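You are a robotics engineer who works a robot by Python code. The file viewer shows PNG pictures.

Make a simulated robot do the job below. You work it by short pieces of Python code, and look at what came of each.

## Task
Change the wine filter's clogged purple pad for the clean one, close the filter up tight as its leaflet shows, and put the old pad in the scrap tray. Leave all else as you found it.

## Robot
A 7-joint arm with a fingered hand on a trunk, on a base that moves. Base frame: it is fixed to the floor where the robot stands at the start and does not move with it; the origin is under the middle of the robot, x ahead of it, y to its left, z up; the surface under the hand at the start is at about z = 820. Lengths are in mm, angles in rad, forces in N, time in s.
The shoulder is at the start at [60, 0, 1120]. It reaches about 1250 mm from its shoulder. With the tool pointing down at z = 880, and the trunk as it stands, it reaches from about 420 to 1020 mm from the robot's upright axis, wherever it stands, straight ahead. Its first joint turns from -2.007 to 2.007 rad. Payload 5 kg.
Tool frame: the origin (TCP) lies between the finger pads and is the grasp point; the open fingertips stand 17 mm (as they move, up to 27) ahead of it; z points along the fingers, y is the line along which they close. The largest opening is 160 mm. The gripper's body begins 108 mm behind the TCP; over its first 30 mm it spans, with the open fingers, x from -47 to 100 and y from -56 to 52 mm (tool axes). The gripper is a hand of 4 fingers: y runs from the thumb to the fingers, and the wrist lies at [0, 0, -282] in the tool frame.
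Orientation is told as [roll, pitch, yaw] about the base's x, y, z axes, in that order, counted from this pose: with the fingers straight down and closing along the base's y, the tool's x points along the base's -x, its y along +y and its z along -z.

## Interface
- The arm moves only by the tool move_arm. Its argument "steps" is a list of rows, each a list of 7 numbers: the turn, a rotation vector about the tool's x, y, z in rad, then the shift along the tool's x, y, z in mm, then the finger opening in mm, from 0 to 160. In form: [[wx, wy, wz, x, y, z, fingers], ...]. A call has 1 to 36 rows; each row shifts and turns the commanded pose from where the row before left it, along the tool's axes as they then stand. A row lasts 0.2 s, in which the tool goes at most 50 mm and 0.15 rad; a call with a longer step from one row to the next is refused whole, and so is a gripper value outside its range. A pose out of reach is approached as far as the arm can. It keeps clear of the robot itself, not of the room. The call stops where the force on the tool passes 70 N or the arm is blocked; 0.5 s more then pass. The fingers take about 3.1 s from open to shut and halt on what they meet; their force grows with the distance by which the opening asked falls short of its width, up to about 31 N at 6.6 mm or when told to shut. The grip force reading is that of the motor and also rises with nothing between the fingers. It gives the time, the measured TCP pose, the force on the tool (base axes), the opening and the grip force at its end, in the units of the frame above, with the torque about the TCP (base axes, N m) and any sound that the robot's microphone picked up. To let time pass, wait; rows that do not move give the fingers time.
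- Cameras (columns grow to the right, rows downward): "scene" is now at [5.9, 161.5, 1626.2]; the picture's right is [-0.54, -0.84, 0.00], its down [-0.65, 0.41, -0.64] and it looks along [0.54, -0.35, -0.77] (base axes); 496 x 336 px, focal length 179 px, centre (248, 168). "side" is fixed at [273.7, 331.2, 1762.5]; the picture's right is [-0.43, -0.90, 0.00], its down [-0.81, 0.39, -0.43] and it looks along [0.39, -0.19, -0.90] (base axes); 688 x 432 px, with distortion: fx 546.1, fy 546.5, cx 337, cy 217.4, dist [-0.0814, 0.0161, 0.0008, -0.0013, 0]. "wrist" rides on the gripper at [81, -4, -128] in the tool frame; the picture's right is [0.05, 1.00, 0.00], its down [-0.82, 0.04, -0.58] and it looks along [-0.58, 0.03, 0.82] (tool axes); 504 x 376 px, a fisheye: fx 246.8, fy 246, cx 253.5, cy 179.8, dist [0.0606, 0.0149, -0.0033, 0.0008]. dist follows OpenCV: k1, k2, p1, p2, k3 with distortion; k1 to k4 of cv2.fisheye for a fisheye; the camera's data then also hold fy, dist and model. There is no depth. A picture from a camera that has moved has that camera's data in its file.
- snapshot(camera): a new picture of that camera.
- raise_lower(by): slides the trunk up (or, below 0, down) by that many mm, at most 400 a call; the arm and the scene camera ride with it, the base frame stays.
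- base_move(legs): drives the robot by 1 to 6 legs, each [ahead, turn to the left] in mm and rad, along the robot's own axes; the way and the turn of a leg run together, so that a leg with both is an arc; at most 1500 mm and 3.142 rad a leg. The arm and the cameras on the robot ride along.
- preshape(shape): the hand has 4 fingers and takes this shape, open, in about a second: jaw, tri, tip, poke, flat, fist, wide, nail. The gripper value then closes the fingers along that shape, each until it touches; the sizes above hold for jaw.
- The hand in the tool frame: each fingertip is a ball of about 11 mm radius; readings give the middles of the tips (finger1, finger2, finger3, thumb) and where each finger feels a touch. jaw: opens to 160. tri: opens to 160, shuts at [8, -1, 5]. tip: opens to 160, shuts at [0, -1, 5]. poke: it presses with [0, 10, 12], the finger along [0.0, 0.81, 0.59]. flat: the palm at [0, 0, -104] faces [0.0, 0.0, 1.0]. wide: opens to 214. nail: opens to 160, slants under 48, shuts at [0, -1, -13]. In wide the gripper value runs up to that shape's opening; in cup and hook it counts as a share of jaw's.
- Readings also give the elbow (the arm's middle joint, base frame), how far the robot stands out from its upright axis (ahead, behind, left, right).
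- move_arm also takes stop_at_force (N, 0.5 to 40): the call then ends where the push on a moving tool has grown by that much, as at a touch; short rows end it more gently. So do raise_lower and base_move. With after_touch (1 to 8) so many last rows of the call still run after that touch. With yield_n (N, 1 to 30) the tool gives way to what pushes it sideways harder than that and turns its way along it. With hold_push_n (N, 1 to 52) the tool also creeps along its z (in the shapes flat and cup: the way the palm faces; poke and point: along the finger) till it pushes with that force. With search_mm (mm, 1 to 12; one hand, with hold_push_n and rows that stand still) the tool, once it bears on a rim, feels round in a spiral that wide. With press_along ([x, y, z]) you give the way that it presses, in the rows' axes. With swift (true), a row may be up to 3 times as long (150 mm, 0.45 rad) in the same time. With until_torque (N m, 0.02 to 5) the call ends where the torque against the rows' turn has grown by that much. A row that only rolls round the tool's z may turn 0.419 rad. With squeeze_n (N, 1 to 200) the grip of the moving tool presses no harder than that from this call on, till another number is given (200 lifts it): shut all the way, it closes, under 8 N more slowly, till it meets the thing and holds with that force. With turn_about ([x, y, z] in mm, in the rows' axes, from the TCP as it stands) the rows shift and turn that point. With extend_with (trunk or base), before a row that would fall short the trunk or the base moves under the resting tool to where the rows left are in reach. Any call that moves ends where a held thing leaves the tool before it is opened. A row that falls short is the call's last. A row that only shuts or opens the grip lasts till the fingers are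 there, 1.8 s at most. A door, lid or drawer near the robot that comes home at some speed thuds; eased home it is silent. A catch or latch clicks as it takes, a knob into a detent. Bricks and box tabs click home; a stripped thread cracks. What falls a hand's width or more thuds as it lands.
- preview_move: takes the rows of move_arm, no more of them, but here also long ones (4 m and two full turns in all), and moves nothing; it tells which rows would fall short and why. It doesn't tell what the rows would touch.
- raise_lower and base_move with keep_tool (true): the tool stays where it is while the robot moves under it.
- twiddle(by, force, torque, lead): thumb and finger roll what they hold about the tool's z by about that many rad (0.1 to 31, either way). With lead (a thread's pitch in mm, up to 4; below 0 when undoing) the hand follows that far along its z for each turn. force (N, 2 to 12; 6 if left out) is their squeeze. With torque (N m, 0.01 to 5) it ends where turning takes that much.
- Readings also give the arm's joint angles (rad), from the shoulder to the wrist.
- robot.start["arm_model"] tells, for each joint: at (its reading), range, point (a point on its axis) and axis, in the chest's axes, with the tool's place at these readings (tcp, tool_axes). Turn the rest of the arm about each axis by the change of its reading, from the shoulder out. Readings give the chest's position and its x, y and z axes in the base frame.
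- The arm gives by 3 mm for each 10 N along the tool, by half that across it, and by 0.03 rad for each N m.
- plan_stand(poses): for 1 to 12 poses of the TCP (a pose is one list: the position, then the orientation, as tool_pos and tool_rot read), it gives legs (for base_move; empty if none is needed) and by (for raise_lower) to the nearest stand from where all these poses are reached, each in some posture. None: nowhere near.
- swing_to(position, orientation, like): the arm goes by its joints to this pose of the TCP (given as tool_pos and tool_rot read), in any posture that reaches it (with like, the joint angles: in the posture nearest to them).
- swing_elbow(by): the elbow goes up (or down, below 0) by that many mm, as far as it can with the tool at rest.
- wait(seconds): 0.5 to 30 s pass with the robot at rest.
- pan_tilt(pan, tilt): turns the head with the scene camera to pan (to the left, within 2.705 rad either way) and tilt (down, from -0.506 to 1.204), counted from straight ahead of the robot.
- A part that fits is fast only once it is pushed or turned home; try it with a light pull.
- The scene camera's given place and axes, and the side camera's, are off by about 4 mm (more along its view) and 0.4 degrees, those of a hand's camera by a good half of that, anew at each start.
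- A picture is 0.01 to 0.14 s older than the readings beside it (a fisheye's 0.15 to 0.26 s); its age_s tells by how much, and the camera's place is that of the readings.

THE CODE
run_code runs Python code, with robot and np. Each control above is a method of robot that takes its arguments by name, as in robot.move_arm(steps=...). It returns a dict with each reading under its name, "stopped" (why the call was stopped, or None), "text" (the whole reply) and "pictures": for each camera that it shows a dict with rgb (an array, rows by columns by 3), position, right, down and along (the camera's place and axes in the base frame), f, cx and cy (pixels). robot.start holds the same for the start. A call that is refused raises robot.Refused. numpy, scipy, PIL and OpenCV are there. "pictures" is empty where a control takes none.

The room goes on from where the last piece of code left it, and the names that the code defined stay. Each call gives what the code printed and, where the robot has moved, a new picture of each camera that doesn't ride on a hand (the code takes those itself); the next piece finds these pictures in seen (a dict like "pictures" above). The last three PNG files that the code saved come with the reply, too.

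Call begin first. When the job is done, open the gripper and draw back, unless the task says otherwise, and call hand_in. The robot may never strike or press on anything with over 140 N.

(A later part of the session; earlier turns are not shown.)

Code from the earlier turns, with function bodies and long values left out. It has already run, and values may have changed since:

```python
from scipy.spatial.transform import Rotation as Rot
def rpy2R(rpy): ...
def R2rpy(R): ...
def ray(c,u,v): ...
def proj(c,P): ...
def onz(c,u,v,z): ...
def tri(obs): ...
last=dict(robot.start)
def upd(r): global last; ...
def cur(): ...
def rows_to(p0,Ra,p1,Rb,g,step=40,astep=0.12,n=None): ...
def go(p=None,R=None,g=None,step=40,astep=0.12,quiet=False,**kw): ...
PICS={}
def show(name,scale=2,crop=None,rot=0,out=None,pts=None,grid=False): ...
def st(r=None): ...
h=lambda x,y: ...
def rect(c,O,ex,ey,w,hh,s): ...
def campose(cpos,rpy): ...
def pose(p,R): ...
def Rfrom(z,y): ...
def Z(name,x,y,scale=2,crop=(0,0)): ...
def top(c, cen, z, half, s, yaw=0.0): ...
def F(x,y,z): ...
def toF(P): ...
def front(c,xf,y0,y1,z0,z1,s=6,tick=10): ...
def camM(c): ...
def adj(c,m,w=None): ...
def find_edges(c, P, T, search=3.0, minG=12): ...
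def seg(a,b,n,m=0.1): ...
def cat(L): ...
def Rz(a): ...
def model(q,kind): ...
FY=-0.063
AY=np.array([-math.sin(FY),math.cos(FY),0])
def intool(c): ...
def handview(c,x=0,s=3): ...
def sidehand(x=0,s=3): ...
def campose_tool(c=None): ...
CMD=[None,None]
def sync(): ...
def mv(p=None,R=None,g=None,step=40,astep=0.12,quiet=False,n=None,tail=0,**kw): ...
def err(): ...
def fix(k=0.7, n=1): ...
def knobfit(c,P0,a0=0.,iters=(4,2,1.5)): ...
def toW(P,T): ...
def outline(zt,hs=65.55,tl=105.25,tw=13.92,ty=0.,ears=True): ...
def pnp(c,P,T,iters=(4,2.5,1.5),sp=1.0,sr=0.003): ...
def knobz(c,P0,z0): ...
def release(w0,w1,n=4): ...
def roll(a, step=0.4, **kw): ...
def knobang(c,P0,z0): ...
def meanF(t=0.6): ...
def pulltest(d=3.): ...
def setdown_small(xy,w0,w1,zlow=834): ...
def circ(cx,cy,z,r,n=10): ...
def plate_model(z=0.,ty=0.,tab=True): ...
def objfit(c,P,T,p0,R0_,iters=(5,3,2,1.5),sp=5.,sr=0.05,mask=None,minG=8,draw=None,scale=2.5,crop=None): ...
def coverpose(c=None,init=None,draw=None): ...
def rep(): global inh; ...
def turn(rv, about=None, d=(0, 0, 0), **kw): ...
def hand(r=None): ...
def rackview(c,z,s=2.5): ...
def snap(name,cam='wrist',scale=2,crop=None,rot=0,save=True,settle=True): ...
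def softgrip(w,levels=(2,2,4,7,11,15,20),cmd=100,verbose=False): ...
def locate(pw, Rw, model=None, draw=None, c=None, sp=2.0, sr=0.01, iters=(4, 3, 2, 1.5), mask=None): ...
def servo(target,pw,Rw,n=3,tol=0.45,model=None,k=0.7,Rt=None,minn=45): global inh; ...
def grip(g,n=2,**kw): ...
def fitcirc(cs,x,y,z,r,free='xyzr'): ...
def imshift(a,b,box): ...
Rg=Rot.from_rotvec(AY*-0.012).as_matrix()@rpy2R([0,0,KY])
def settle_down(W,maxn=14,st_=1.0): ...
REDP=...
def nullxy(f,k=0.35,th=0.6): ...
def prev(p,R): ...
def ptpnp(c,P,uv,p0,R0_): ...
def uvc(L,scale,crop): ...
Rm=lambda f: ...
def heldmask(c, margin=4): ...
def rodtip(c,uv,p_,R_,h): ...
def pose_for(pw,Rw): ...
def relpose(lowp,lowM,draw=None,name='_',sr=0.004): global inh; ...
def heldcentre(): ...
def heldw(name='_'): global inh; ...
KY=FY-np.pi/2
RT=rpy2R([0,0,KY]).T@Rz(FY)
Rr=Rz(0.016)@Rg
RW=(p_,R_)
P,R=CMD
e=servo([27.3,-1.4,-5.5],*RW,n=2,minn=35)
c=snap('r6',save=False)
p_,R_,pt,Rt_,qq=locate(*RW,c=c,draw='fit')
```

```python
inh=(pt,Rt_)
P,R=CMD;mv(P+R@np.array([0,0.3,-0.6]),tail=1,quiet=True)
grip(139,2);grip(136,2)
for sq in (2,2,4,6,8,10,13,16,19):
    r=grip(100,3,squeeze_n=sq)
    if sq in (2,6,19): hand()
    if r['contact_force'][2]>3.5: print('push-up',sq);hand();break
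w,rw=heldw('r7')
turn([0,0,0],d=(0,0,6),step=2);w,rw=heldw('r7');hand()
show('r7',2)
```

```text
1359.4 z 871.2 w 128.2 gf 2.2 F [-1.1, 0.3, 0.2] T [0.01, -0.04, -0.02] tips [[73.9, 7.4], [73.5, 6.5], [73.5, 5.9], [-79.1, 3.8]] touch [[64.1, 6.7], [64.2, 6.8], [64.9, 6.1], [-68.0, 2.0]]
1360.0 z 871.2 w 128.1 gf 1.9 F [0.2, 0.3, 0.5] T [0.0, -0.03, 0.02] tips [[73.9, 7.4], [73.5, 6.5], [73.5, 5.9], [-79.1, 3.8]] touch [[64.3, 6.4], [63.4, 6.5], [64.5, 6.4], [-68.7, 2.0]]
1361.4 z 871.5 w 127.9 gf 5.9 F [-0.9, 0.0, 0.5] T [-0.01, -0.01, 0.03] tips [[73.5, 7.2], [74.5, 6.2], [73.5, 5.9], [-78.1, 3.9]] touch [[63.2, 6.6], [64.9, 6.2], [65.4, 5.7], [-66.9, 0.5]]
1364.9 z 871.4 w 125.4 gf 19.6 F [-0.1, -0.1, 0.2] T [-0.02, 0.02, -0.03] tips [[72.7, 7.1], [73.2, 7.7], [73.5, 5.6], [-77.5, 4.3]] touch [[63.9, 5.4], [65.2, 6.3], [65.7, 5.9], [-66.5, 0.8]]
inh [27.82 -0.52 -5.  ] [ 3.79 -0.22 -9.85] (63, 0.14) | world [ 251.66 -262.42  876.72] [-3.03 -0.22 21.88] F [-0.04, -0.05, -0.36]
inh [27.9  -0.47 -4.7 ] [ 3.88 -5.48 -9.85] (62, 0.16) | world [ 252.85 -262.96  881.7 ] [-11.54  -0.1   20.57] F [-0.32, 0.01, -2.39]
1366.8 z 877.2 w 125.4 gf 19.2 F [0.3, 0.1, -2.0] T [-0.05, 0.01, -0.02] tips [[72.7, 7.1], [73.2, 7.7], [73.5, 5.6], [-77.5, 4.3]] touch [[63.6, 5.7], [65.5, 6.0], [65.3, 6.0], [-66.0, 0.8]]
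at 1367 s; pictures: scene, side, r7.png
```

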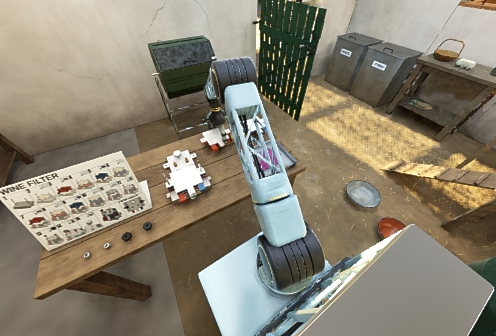

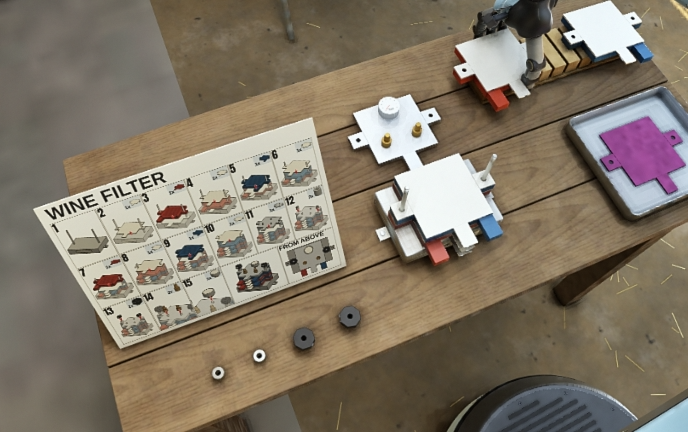

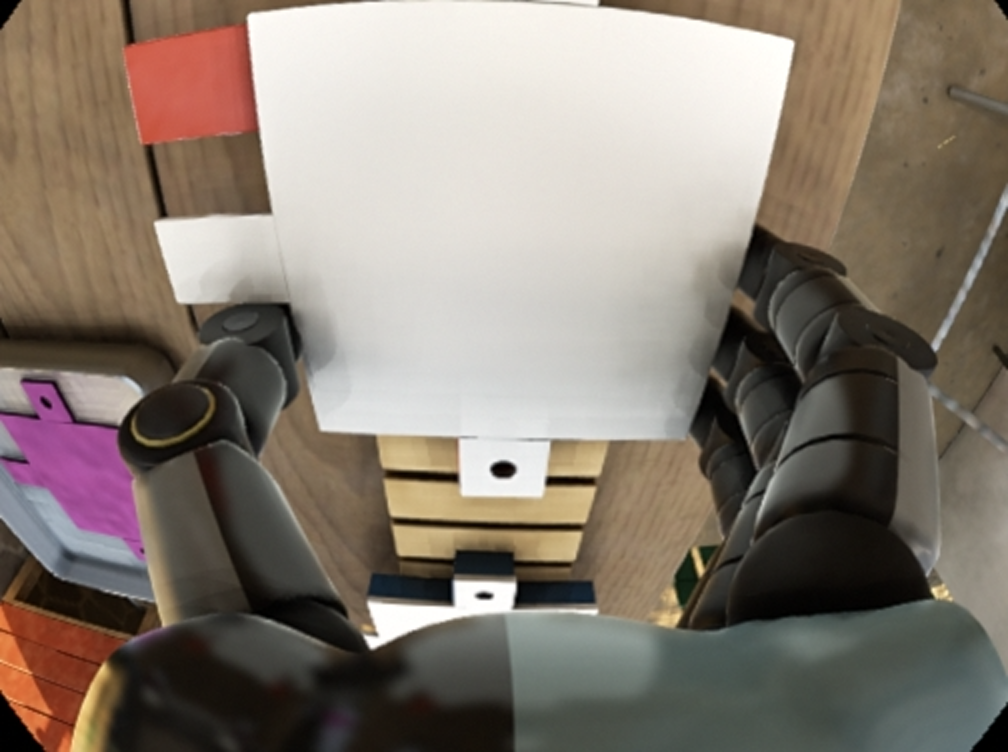

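```python
c=PICS['r7'];ci=intool(c)
TABR=cat([seg((-68,35.08,0),(-105.25,35.08,0),6),seg((-68,62.92,0),(-105.25,62.92,0),6),seg((-105.25,35.08,0),(-105.25,62.92,0),6)])
Pz=TABR[0]+[0,0,-3.95]
PICS['_d']=ci;show('_d',10,crop=(50,0,170,100),out='z1',pts=Pz@inh[1].T+inh[0])
ear=np.array([(-15.5,-70,-3.95),(-15.5,-80,-3.95),(-15.5,-90,-3.95),(-15.5,-97.3,-3.95),(15.5,-97.3,-3.95),(15.5,-70,-3.95),(0,-81.6,0)])
show('_d',16,crop=(220,205,285,260),out='z2',pts=ear@inh[1].T+inh[0])
me,nr,ok=find_edges(ci,Pz@inh[1].T+inh[0],TABR[1]@inh[1].T,search=3)
def backp(ci,uv,p,R,h): return np.array([rodtip(ci,u,p,R,h) for u in uv])
print(backp(ci,me,*inh,-3.95)[ok].round(2))
```

```text
[[ -71.67   36.08   -3.95]
 [ -77.67   35.37   -3.95]
 [ -83.6    35.72   -3.95]
 [ -89.59   35.23   -3.95]
 [ -95.54   35.36   -3.95]
 [-101.5    35.37   -3.95]
 [ -71.74   63.12   -3.95]
 [ -77.67   62.69   -3.95]
 [ -83.63   62.63   -3.95]
 [ -89.6    62.84   -3.95]
 [ -95.62   63.64   -3.95]
 [-101.56   63.35   -3.95]
 [-105.33   37.86   -3.95]
 [-105.39   42.31   -3.95]
 [-106.62   46.76   -3.95]
 [-106.56   51.24   -3.95]
 [-106.61   55.72   -3.95]
 [-105.59   60.15   -3.95]]
at 1367 s; pictures: z1.png, z2.png
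```

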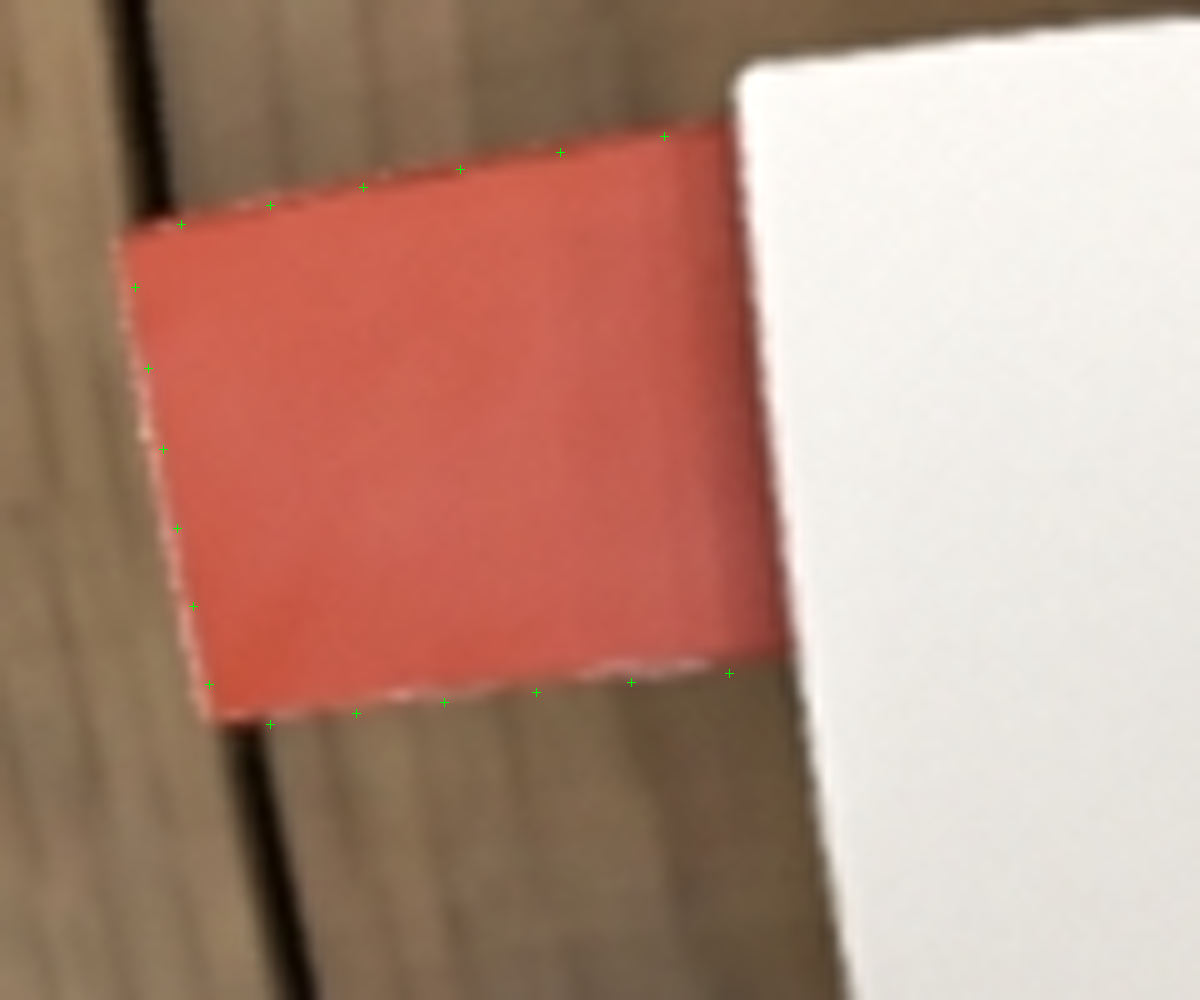

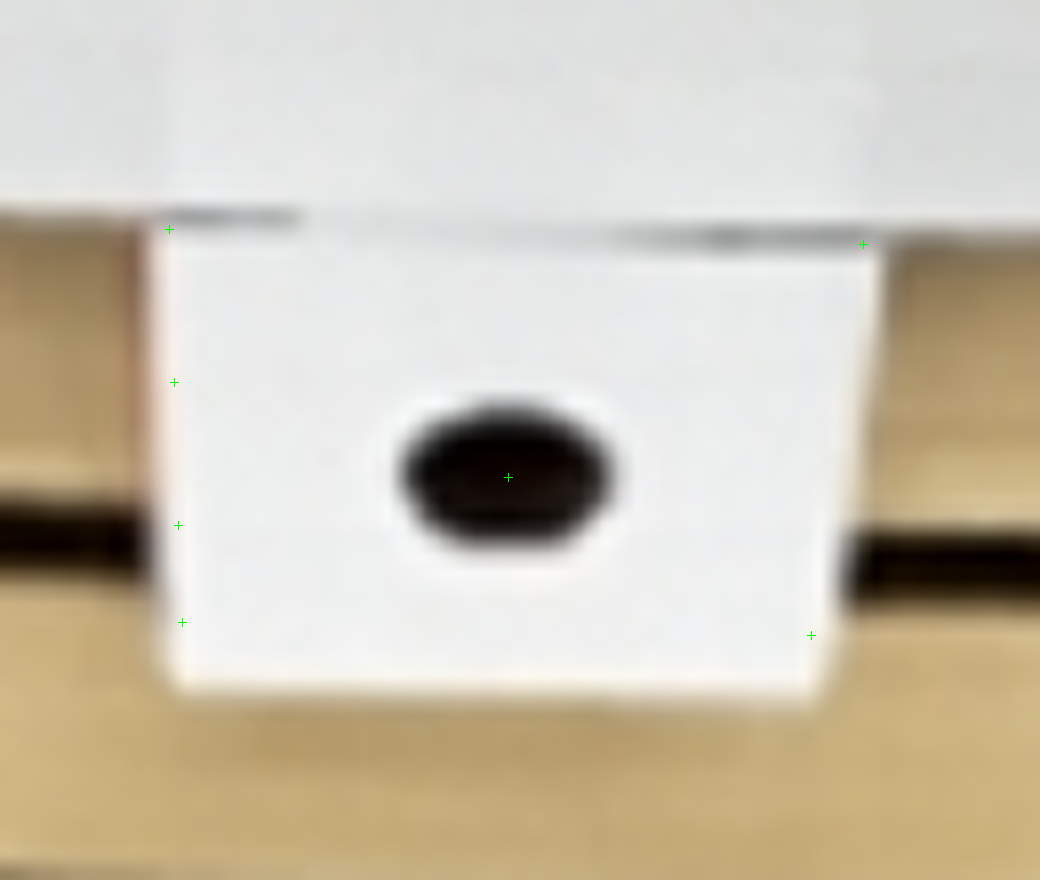

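```python
for k in ['A0','A1','A2','A3','B1','B2','B3','C0','C1','C2','C3','C4','P1','P2','P3','P4']:
    c=PICS[k];P,R=campose_tool(c)
    z={'A':951.6,'B':940.8,'C':921.2,'P':901.7}[k[0]]
    try:
        p_,R_,pt,Rt_,qq=locate(F(0,0,z),Rz(FY),c=c)
        print(k,toF(P),np.round(R2rpy(R),3),'->',toF(p_),Rot.from_matrix(Rz(-FY)@R_).as_rotvec()*1e3,qq)
    except Exception as e: print(k,e)
```

```text
A0 [  0.46  30.73 937.26] [ 0.01 -0.   -1.63] -> [  0.72   0.21 949.54] [-1.6  -7.24  3.37] (66, 0.26)
A1 [ -0.63  30.95 939.65] [-0.01 -0.   -1.63] -> [ -0.16  -1.03 952.74] [-5.67 -7.69 -2.57] (70, 0.35)
A2 [ -0.06  30.8  936.55] [-0.01 -0.   -1.63] -> [  0.77  -1.26 952.94] [-4.65 -3.58  2.63] (65, 0.32)
A3 [ -1.01  32.24 943.75] [-0.01  0.01 -1.63] -> [ -0.51   2.87 954.75] [-8.04 12.26  7.96] (50, 0.4)
B1 [  3.23  30.85 942.67] [ 0.01  0.01 -1.64] -> [  1.52   0.07 946.03] [11.95 -0.44  3.83] (71, 0.27)
B2 [  0.9   31.7  998.59] [ 0.01 -0.01 -1.64] -> [ -1.38   1.59 941.22] [-0.25  1.62  1.42] (7, 0.05)
numpy/_core/fromnumeric.py:3860: RuntimeWarning: Mean of empty slice.
  return _methods._mean(a, axis=axis, dtype=dtype,
numpy/_core/_methods.py:144: RuntimeWarning: invalid value encountered in scalar divide
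  ret = ret.dtype.type(ret / rcount)
B3 [ 250.09 -507.32  929.68] [ 0.01 -0.01 -1.64] -> [  0.    0.  940.8] [0. 0. 0.] (0, nan)
C0 [  1.51 -28.82 916.45] [ 0.01 -0.01 -1.64] -> [  0.69  -0.86 921.18] [-3.65 -2.48  1.45] (62, 0.15)
C1 [  1.66 -29.39 916.8 ] [ 0.01 -0.01 -1.64] -> [ -0.11   0.79 920.49] [-3.68 -2.99  0.55] (60, 0.19)
C2 [  1.63 -26.5  941.16] [ 0.01  0.02 -1.64] -> [ -2.7    2.99 921.74] [-0.11 -0.63  1.1 ] (6, 0.21)
C3 [   0.78  -26.33 1012.77] [ 0.01  0.02 -1.64] -> [  0.    0.  921.2] [0. 0. 0.] (0, nan)
C4 [ 250.86 -291.17  899.2 ] [ 0.01  0.04 -1.64] -> [  0.    0.  921.2] [0. 0. 0.] (0, nan)
P1 [  1.54  30.11 912.2 ] [ 0.01  0.   -1.63] -> [ -0.5    2.67 905.67] [-15.16 -12.38   5.73] (54, 0.18)
P2 [  1.64  29.96 971.76] [ 0.01 -0.02 -1.63] -> [  0.26   1.2  898.88] [-3.33 -9.36  6.86] (21, 0.24)
P3 [ -20.39 -439.17  897.2 ] [ 0.01 -0.02 -1.64] -> [  0.    0.  901.7] [0. 0. 0.] (0, nan)
P4 [ -28.38 -438.19  931.85] [ 0.01 -0.02 -1.64] -> [  0.    0.  901.7] [0. 0. 0.] (0, nan)
at 1367 s; pictures: none, as the robot has not moved
```

```python
P,R=CMD
mv(P+[0,0,150],step=15,quiet=True)
P,R=pose_for(F(0.4,60,1030),Rz(FY))
mv(P,R,step=18,quiet=True)
mv(P+[0,0,-20],step=6,quiet=True,tail=1)
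w,rw=heldw('r8')
c=PICS['r8']
show('r8',2.5,pts=np.array([F(0,-81.6,981.5)]))
show('r8',14,crop=(220,225,290,295),out='z1',pts=np.array([F(0,-81.6,981.5)]))
```

```text
inh [27.97 -0.42 -4.54] [ 4.24 -9.32 -9.49] (65, 0.13) | world [   0.31   59.91 1010.11] [-7.81  7.11  3.57] F [-0.15, 0.1, -2.7]
at 1376 s; pictures: scene, side, r8.png, z1.png
```

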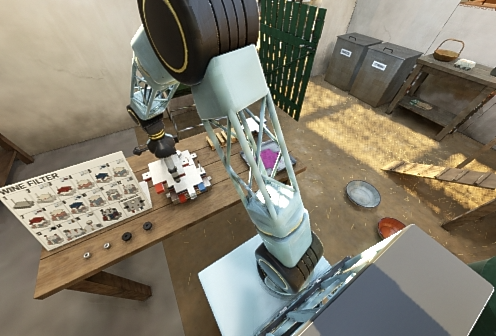

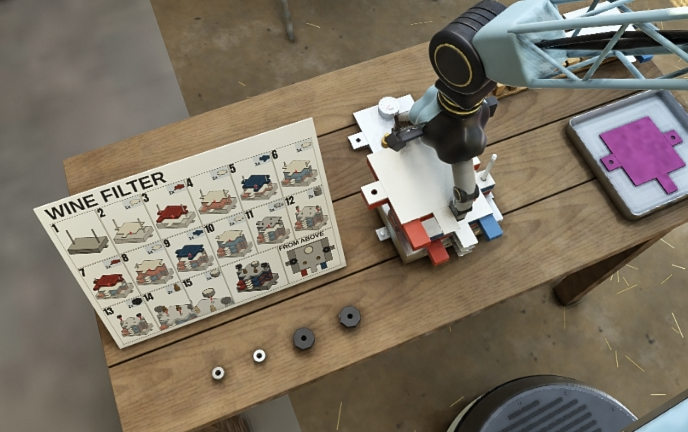

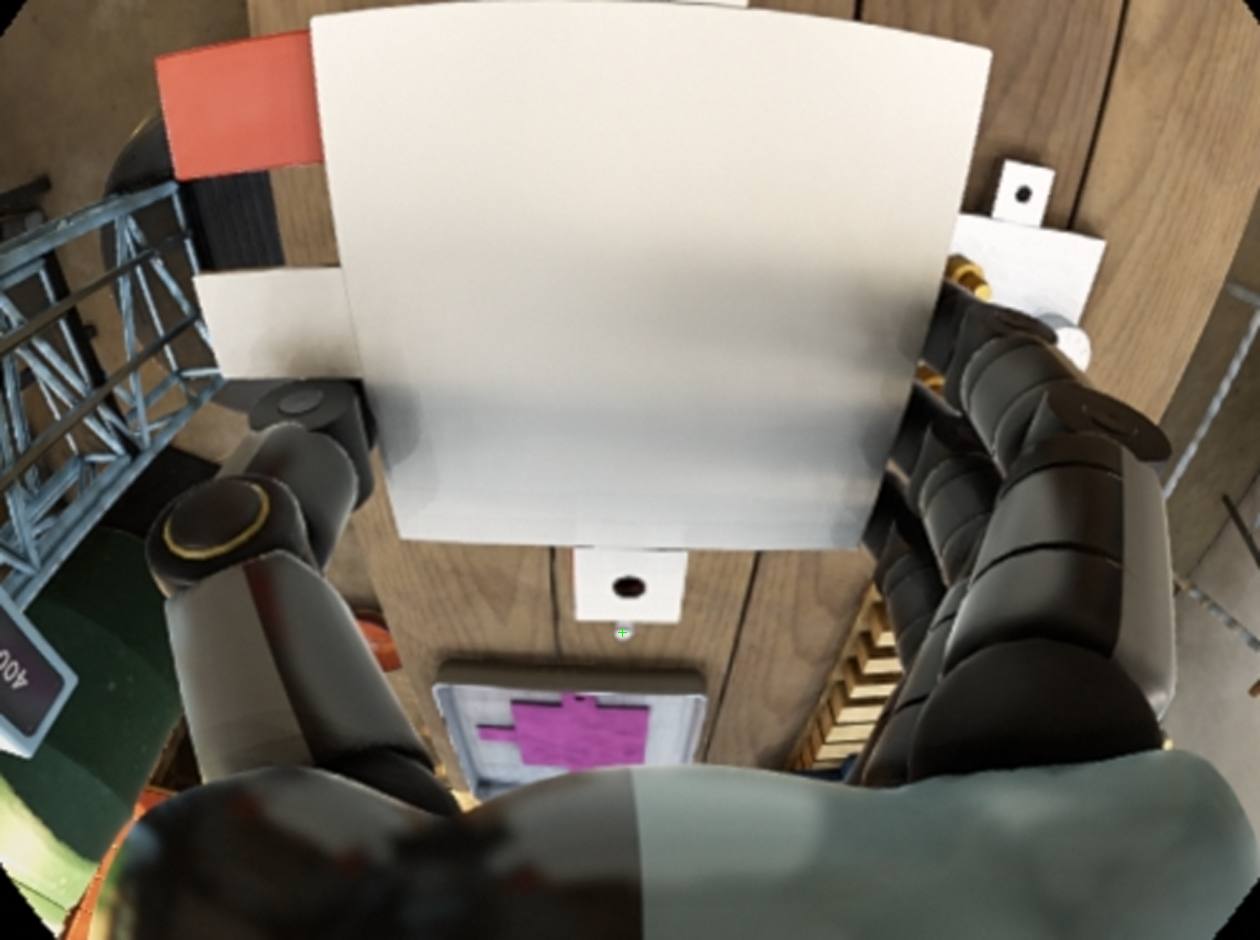

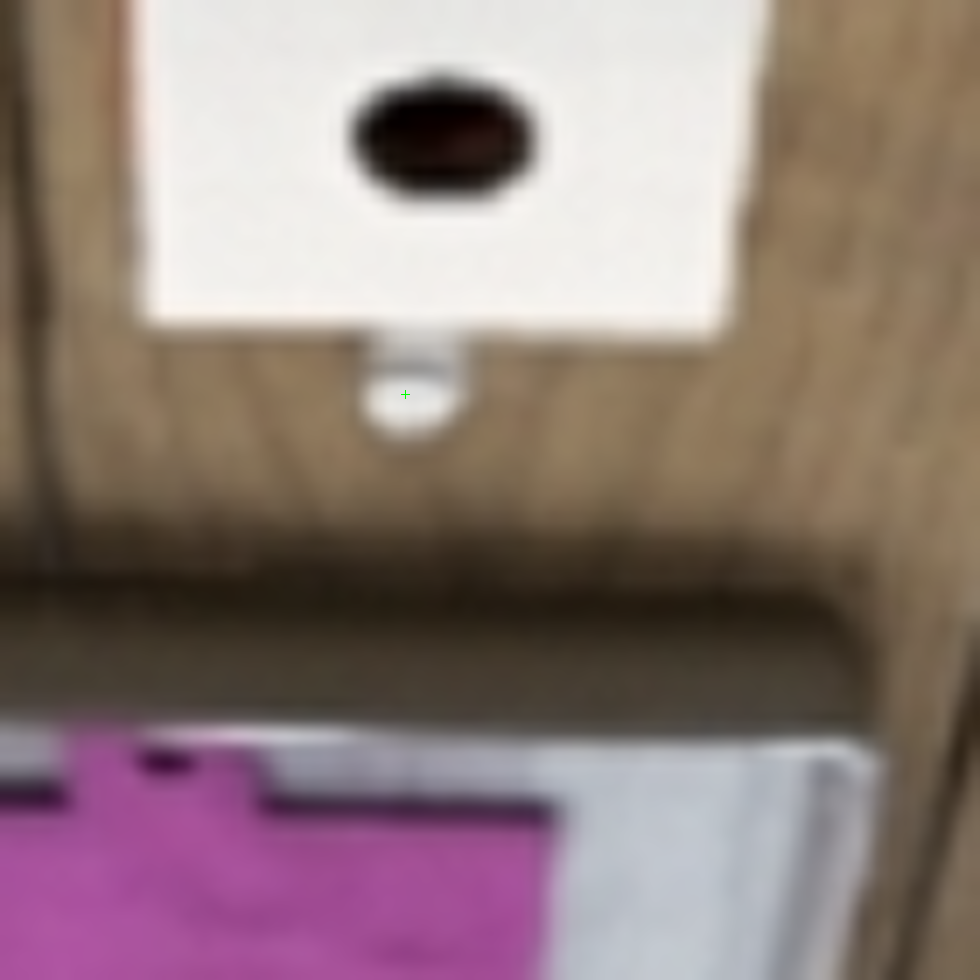

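```python
turn([0.007,-0.005,-0.002],about=heldcentre(),d=(0.1,-59.9,-3),step=12)
ws=[heldw() for i in range(1)]
w,rw=ws[-1]
if np.abs(w[:2]-[0.4,0]).max()>0.6:
    turn([0,0,0],d=(0.7*(0.4-w[0]),-0.7*w[1],0));w,rw=heldw()
r=turn([0,0,0],d=(0,0,-(w[2]-997)),step=1.5,stop_at_force=1.5);w,rw=heldw('r9');hand()
```

```text
inh [27.96 -0.43 -4.52] [  3.31 -10.41  -9.92] (63, 0.17) | world [  -0.84    1.35 1005.41] [-3.47  2.72 -5.18] F [0.01, -0.18, -2.12]
inh [27.96 -0.44 -4.51] [  3.49 -10.73  -9.9 ] (64, 0.19) | world [   0.25   -0.02 1005.86] [ 1.07 -1.43 -4.5 ] F [-0.09, 0.01, -2.19]
inh [27.95 -0.41 -4.51] [  3.02 -10.17 -10.02] (64, 0.16) | world [  0.06  -0.03 997.64] [ 0.16 -3.44 -2.57] F [-0.12, 0.14, -2.23]
1381.5 z 992.3 w 125.2 gf 19.2 F [0.2, 0.1, -3.3] T [-0.08, 0.0, 0.05] tips [[72.7, 7.1], [72.6, 6.0], [73.5, 5.6], [-77.5, 4.3]] touch [[64.1, 6.4], [64.9, 6.3], [65.0, 5.9], [-67.3, 1.0]]
at 1381 s; pictures: scene, side
```

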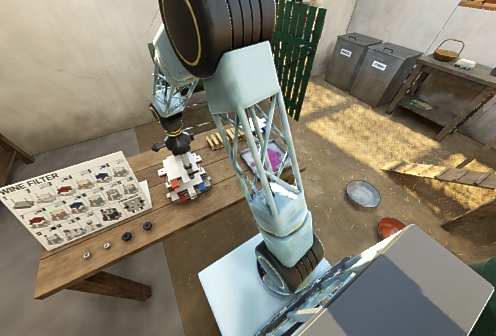

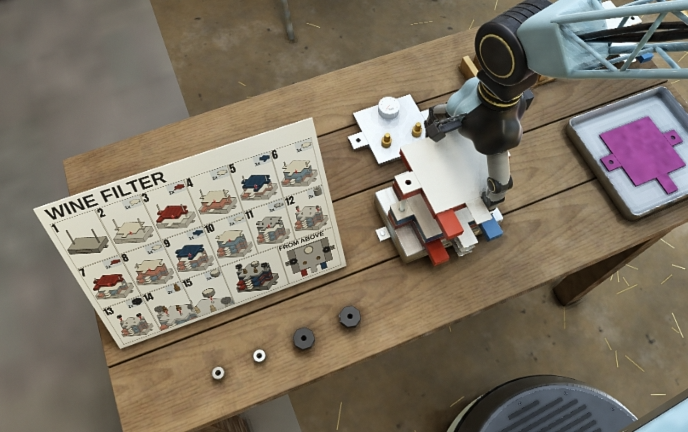

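```python
for dz in (-9,-5,-4,-5):
    r=turn([0,0,0.0005],about=heldcentre(),d=(0,0,dz),step=1.5,stop_at_force=2);w,rw=heldw('r9')
    if r['stopped'] or abs(inh[0][2]+4.5)>0.8: print('look');break
show('r9',2)
snap('sd',cam='side',scale=5,crop=(350,110,540,290));
```

```text
inh [27.95 -0.44 -4.44] [  2.3  -11.84  -9.88] (61, 0.18) | world [  0.61   0.34 987.11] [-0.43 -3.36 -4.75] F [0.35, -0.11, -2.22]
inh [27.97 -0.47 -4.46] [  2.67 -11.95  -9.88] (60, 0.15) | world [  1.18   0.29 982.98] [-1.34 -4.1  -5.35] F [0.15, -0.1, -2.21]
inh [27.97 -0.48 -4.46] [  3.05 -12.5   -9.8 ] (60, 0.18) | world [  0.47  -0.21 979.6 ] [-2.49 -1.73 -5.13] F [-0.2, -0.24, -2.36]
inh [28.01 -0.49 -4.44] [  3.43 -12.62  -9.17] (61, 0.2) | world [  0.34  -0.79 974.43] [ 0.62 -2.9  -5.32] F [-0.03, 0.17, -2.3]
at 1389 s; pictures: scene, side, r9.png, sd.png
```

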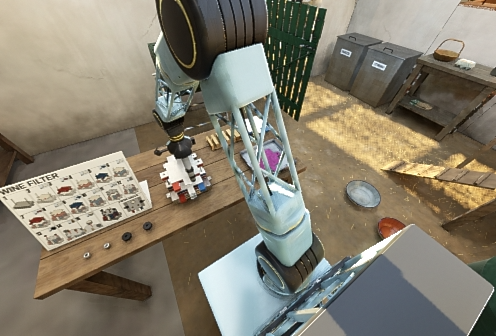

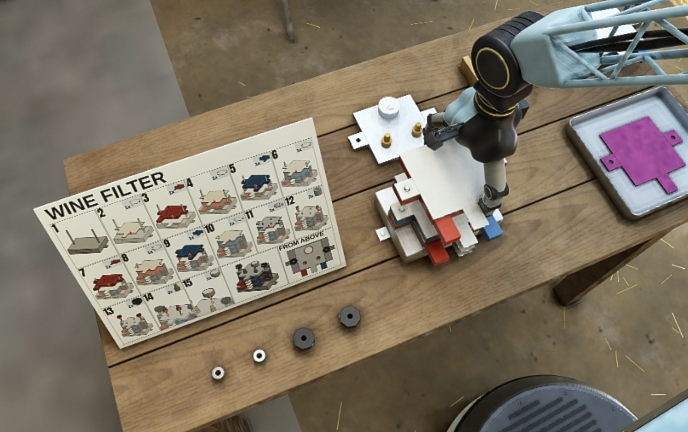

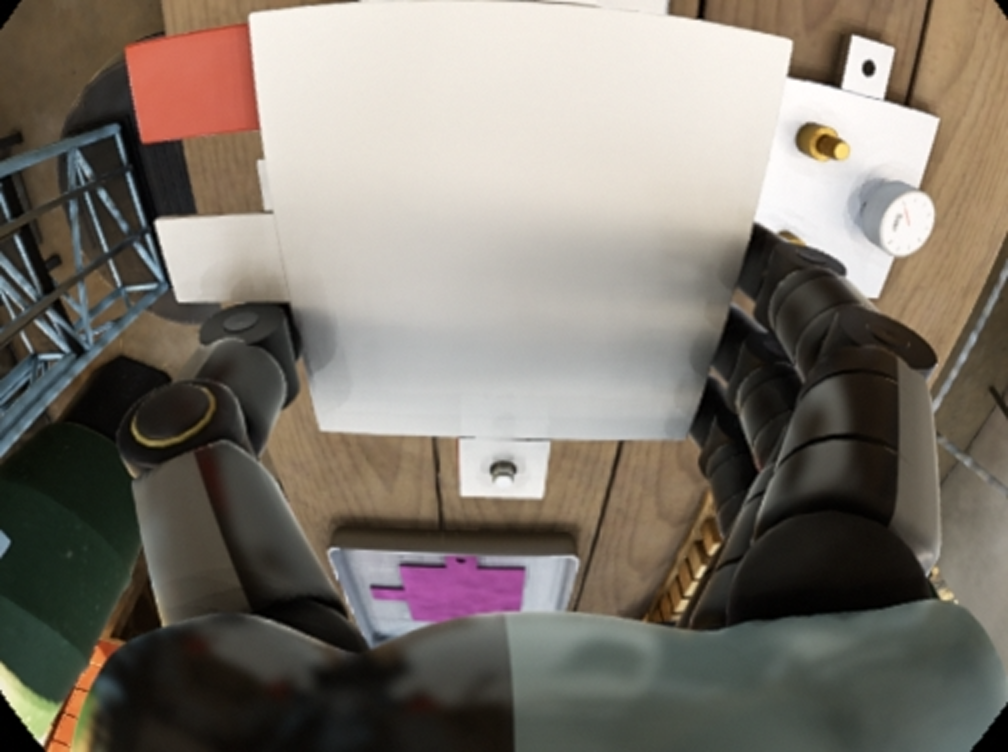

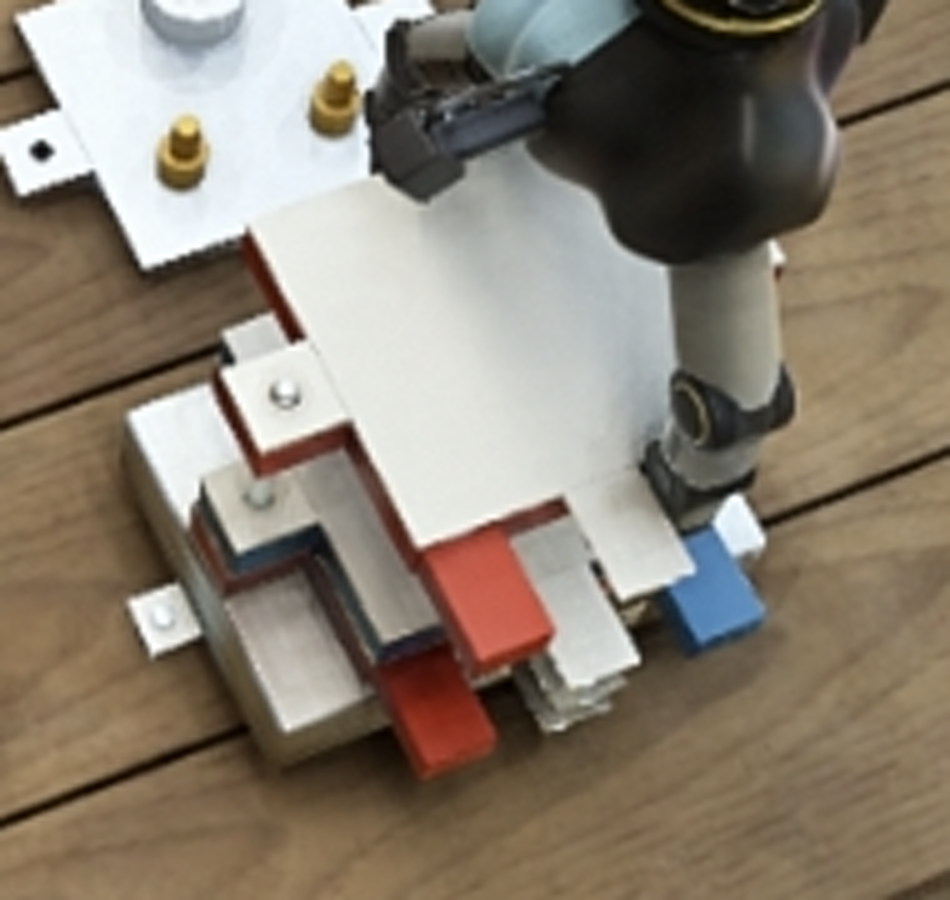

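```python
turn([0,0,0.003],about=heldcentre())
for dz in (-12,-12,-12,-11):
    f=np.array(last.get('mean force',last['contact_force']))
    dn=Rz(-FY)@nullxy(f)
    r=turn([0,0,0],d=(dn[0],dn[1],dz),step=3,stop_at_force=2.5);w,rw=heldw()
    if r['stopped'] or abs(inh[0][2]+4.5)>1.2: print('look');break
else:
    r=turn([0,0,0],d=(0,0,-(w[2]-922.5)),step=1.2,stop_at_force=2);w,rw=heldw()
    print(settle_down(2.3,maxn=6,st_=0.7));w,rw=heldw('r10');hand()
```

```text
inh [27.99 -0.53 -4.36] [  3.81 -13.09  -9.62] (59, 0.17) | world [  0.07  -0.29 962.79] [-2.87 -0.85  1.52] F [-0.14, -0.15, -2.2]
inh [28.01 -0.5  -4.31] [  4.03 -14.43  -9.8 ] (63, 0.22) | world [  0.29   0.69 950.52] [-5.56 -0.52  5.1 ] F [-0.04, 0.15, -2.14]
inh [27.97 -0.43 -4.5 ] [  1.8  -13.53  -9.03] (60, 0.16) | world [  0.81   0.16 940.56] [-3.78 -4.4   2.59] F [-0.01, 0.23, -2.35]
inh [28.02 -0.5  -4.49] [  2.23 -14.47  -8.61] (59, 0.17) | world [  2.54   0.11 927.13] [-2.42 -3.28  1.31] F [0.13, 0.16, -2.54]
inh [28.01 -0.45 -4.47] [  2.38 -14.17  -8.84] (59, 0.16) | world [  0.34  -0.16 923.14] [-4.82 -1.73  1.97] F [0.07, -0.13, -1.75]
   [ 0.04  0.01 -1.72] [597.6, -67.9, 919.5] [-0.07, -0.03, 0.01]
   [ 0.14  0.04 -2.25] [598.1, -67.9, 917.1] [-0.08, 0.0, 0.06]
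   [-0.19 -0.63 -1.91] [596.7, -67.4, 916.9] [-0.07, 0.0, 0.05]
   [-0.06  0.16 -2.19] [598.0, -68.0, 915.5] [-0.07, -0.01, 0.02]
   [-0.14  0.13 -1.14] [597.6, -68.6, 916.0] [-0.05, -0.01, -0.02]
   [ 0.14 -0.33  0.07] [597.7, -68.5, 915.9] [-0.05, -0.01, 0.02]
True
inh [27.97 -0.56 -4.53] [  2.95 -13.1   -7.87] (60, 0.15) | world [  1.44   0.23 920.69] [-3.21 -2.7   1.92] F [-0.23, 0.15, 0.4]
1404.2 z 915.9 w 124.9 gf 18.6 F [-0.8, 0.1, -0.5] T [-0.01, 0.04, 0.0] tips [[72.7, 5.2], [72.6, 6.0], [73.5, 5.6], [-77.5, 4.3]] touch [[63.9, 6.6], [64.9, 6.0], [65.1, 6.4], [-66.7, 0.6]]
at 1404 s; pictures: scene, side
```

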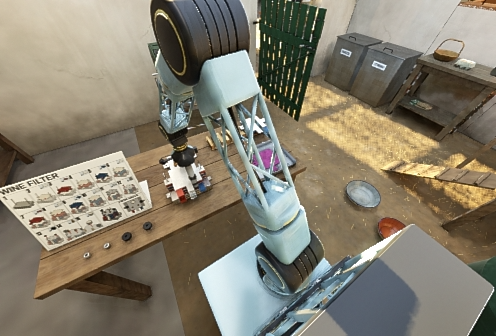

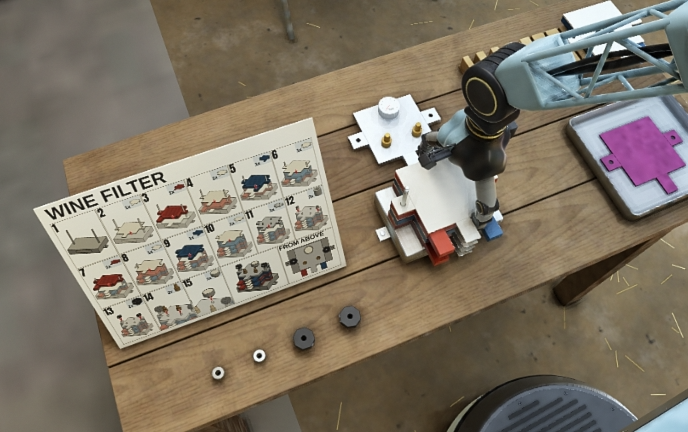

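```python
for g in (123,127,131,137,146):
    grip(g,2)
hand()
P,R=CMD
r=mv(P-1.0*AY+[0,0,28],step=3,stop_at_force=3,quiet=True)
w0=None
c=snap('r11',save=False);p_,R_,pt,Rt_,qq=locate(F(0,0,921.2),Rz(FY),c=c,draw='fit')
print(toF(p_),Rot.from_matrix(Rz(-FY)@R_).as_rotvec()*1e3,qq)
mv(P-1.0*AY+[0,0,130],step=15,quiet=True)
mv(F(249.5,-509,1040),Rg,step=35,quiet=True)
snap('sd',cam='side',scale=5,crop=(350,110,540,290))
mv(F(249.5,-509,915),step=20,tail=1)
c=snap('b5',save=False)
p_,R_,pt,Rt_,qq=locate(F(249.5,-537.1,876.3),Rz(FY),c=c,draw='fit2',sp=3)
print(toF(p_),Rot.from_matrix(Rz(-FY)@R_).as_rotvec()*1e3,pt,Rot.from_matrix(Rt_@RT.T).as_rotvec()*1e3,qq)
```

```text
1408.4 z 915.1 w 145.1 gf 0.1 F [0.2, 0.1, -0.4] T [0.0, -0.01, -0.02] tips [[84.2, 6.5], [84.2, 5.7], [82.7, 7.4], [-85.2, 4.1]] touch []
[  0.56  -0.9  919.81] [-3.16 -0.47 -1.99] (63, 0.19)
t 1418.6 pos [ 813.6 -564.7  914.5] rot [0.008, 0.001, -1.638] F [ 0.1 -0.1  0.3] T [ 0.02 -0.03  0.  ] w 145.2 gf 0.1  
[ 248.67 -536.6   876.29] [-3.12 -2.82 -2.31] [-28.47   0.95  38.35] [ 5.   -4.54 -1.88] (81, 0.17)
at 1419 s; pictures: scene, side, fit.png, sd.png, fit2.png
```

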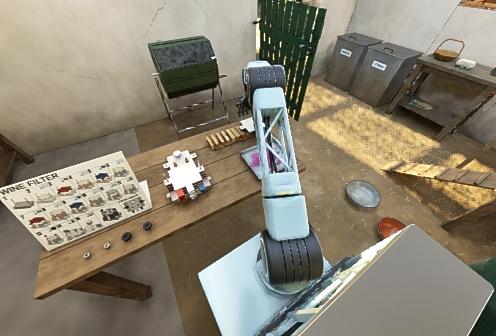

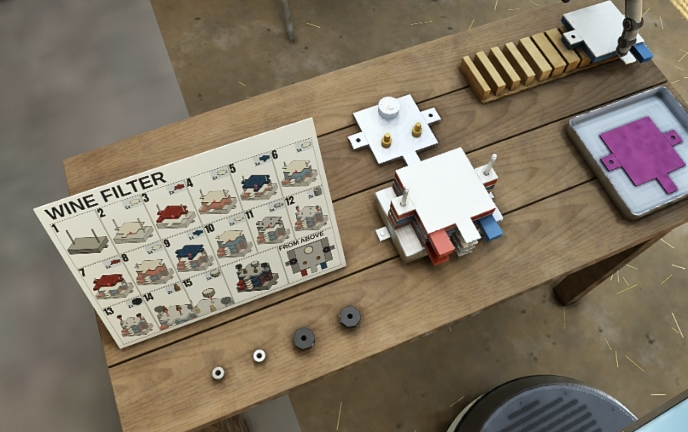

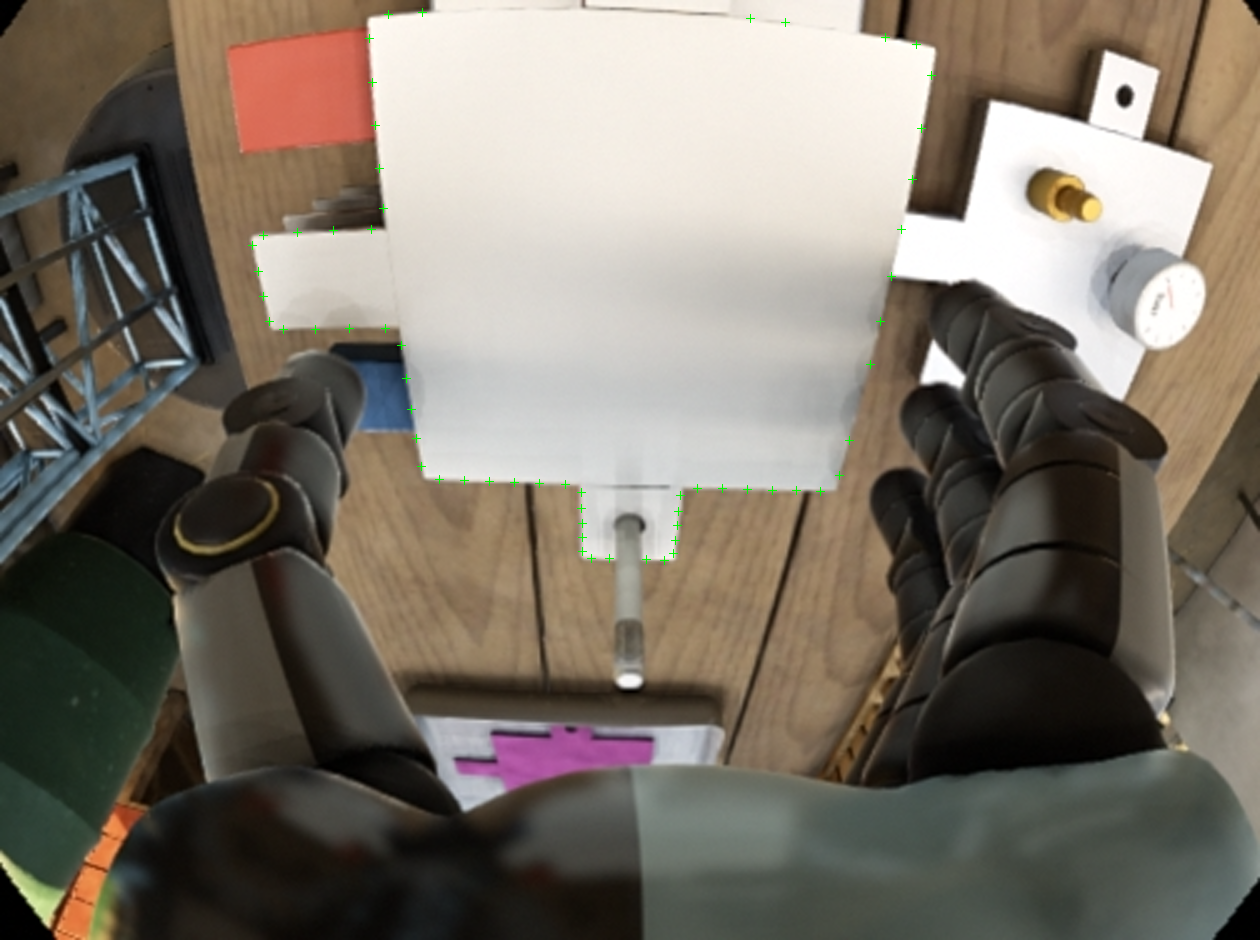

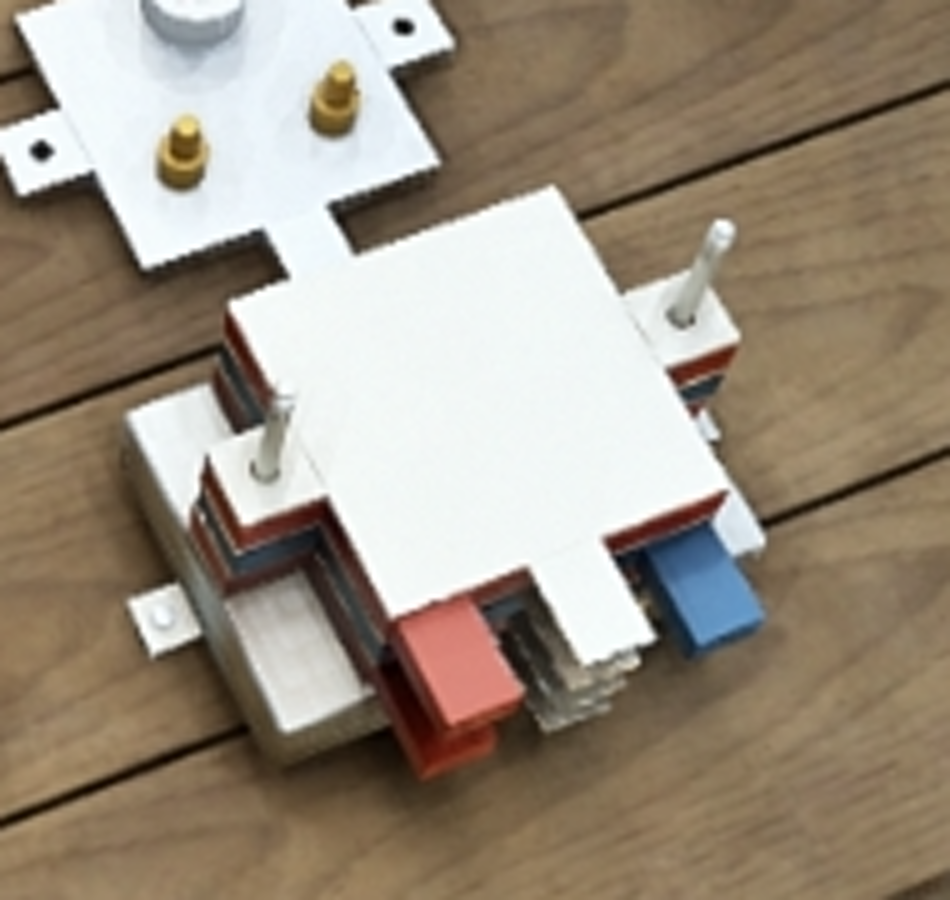

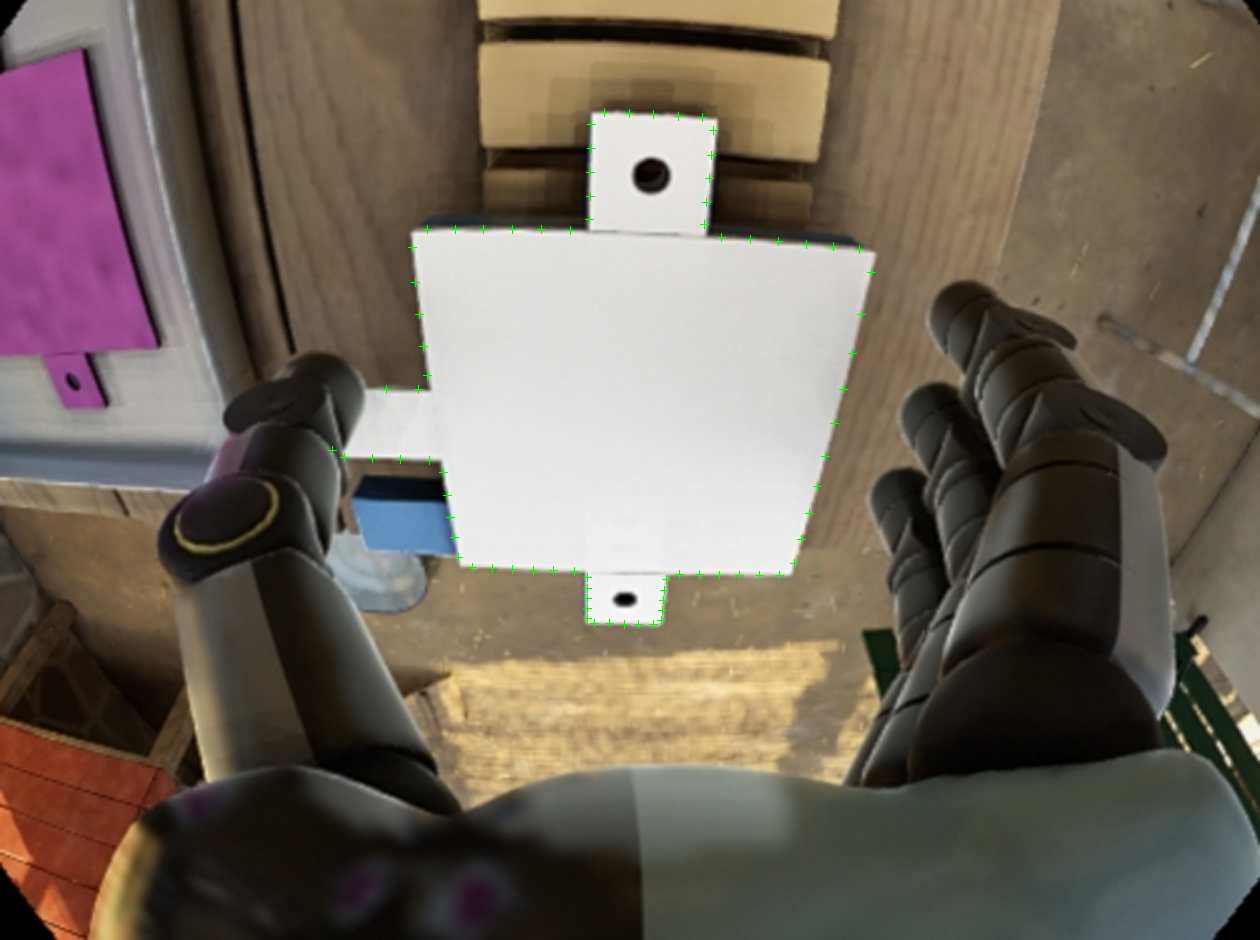

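```python
BW=(p_,R_)
P,R=CMD;mv(P+R@np.array([-0.4,2.2,20]),R@Rot.from_rotvec([0.002,-0.003,0]).as_matrix(),step=8,tail=1,quiet=True)
e=servo([-28,-1.3,18],*BW,n=2,minn=40)
P,R=CMD;mv(P+R@np.array([0,0,23+e[2]]),step=3,tail=1,stop_at_force=3)
e=servo([-28,-1.3,-5.1],*BW,n=2,minn=35)
c=snap('b6',save=False)
p_,R_,pt,Rt_,qq=locate(*BW,c=c,draw='fit');print(pt,Rot.from_matrix(Rt_@RT.T).as_rotvec()*1e3,qq);hand()
```

```text
servo [0.2  0.81 1.15] [-2.48 -1.58 -3.05] (75, 0.19) world [ 249.97 -536.59  876.3 ]
  servo [ 0.27  0.66 -0.14] [-1.81 -0.41 -2.98] (74, 0.18) world [ 249.51 -537.65  876.58]
  servo [-0.44 -0.04  0.18] [-1.05 -1.11 -3.51] (75, 0.18) world [ 249.11 -537.85  876.63]
t 1425.0 pos [ 816.8 -564.3  870.4] rot [0.001, -0.005, -1.639] F [ 0.3 -0.8  0.7] T [-0.01  0.    0.01] w 145.2 gf 0.1  
  servo [-0.07 -0.56  0.56] [-1.85 -0.44 -2.91] (74, 0.22) world [ 249.15 -536.79  877.56]
  servo [-0.36  0.21 -0.9 ] [-2.3   1.19 -3.28] (74, 0.18) world [ 249.39 -536.29  875.9 ]
  servo [-0.31  0.11  0.04] [-1.29  1.68 -2.67] (74, 0.19) world [ 249.14 -535.75  875.86]
[-28.29  -1.18  -5.17] [-1.94  1.9  -2.91] (74, 0.17)
1428.0 z 871.8 w 145.2 gf 0.1 F [1.0, 0.1, -0.1] T [0.02, 0.04, 0.03] tips [[84.2, 6.5], [84.2, 5.7], [82.7, 7.4], [-85.2, 4.1]] touch []
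at 1428 s; pictures: scene, side, fit.png
```

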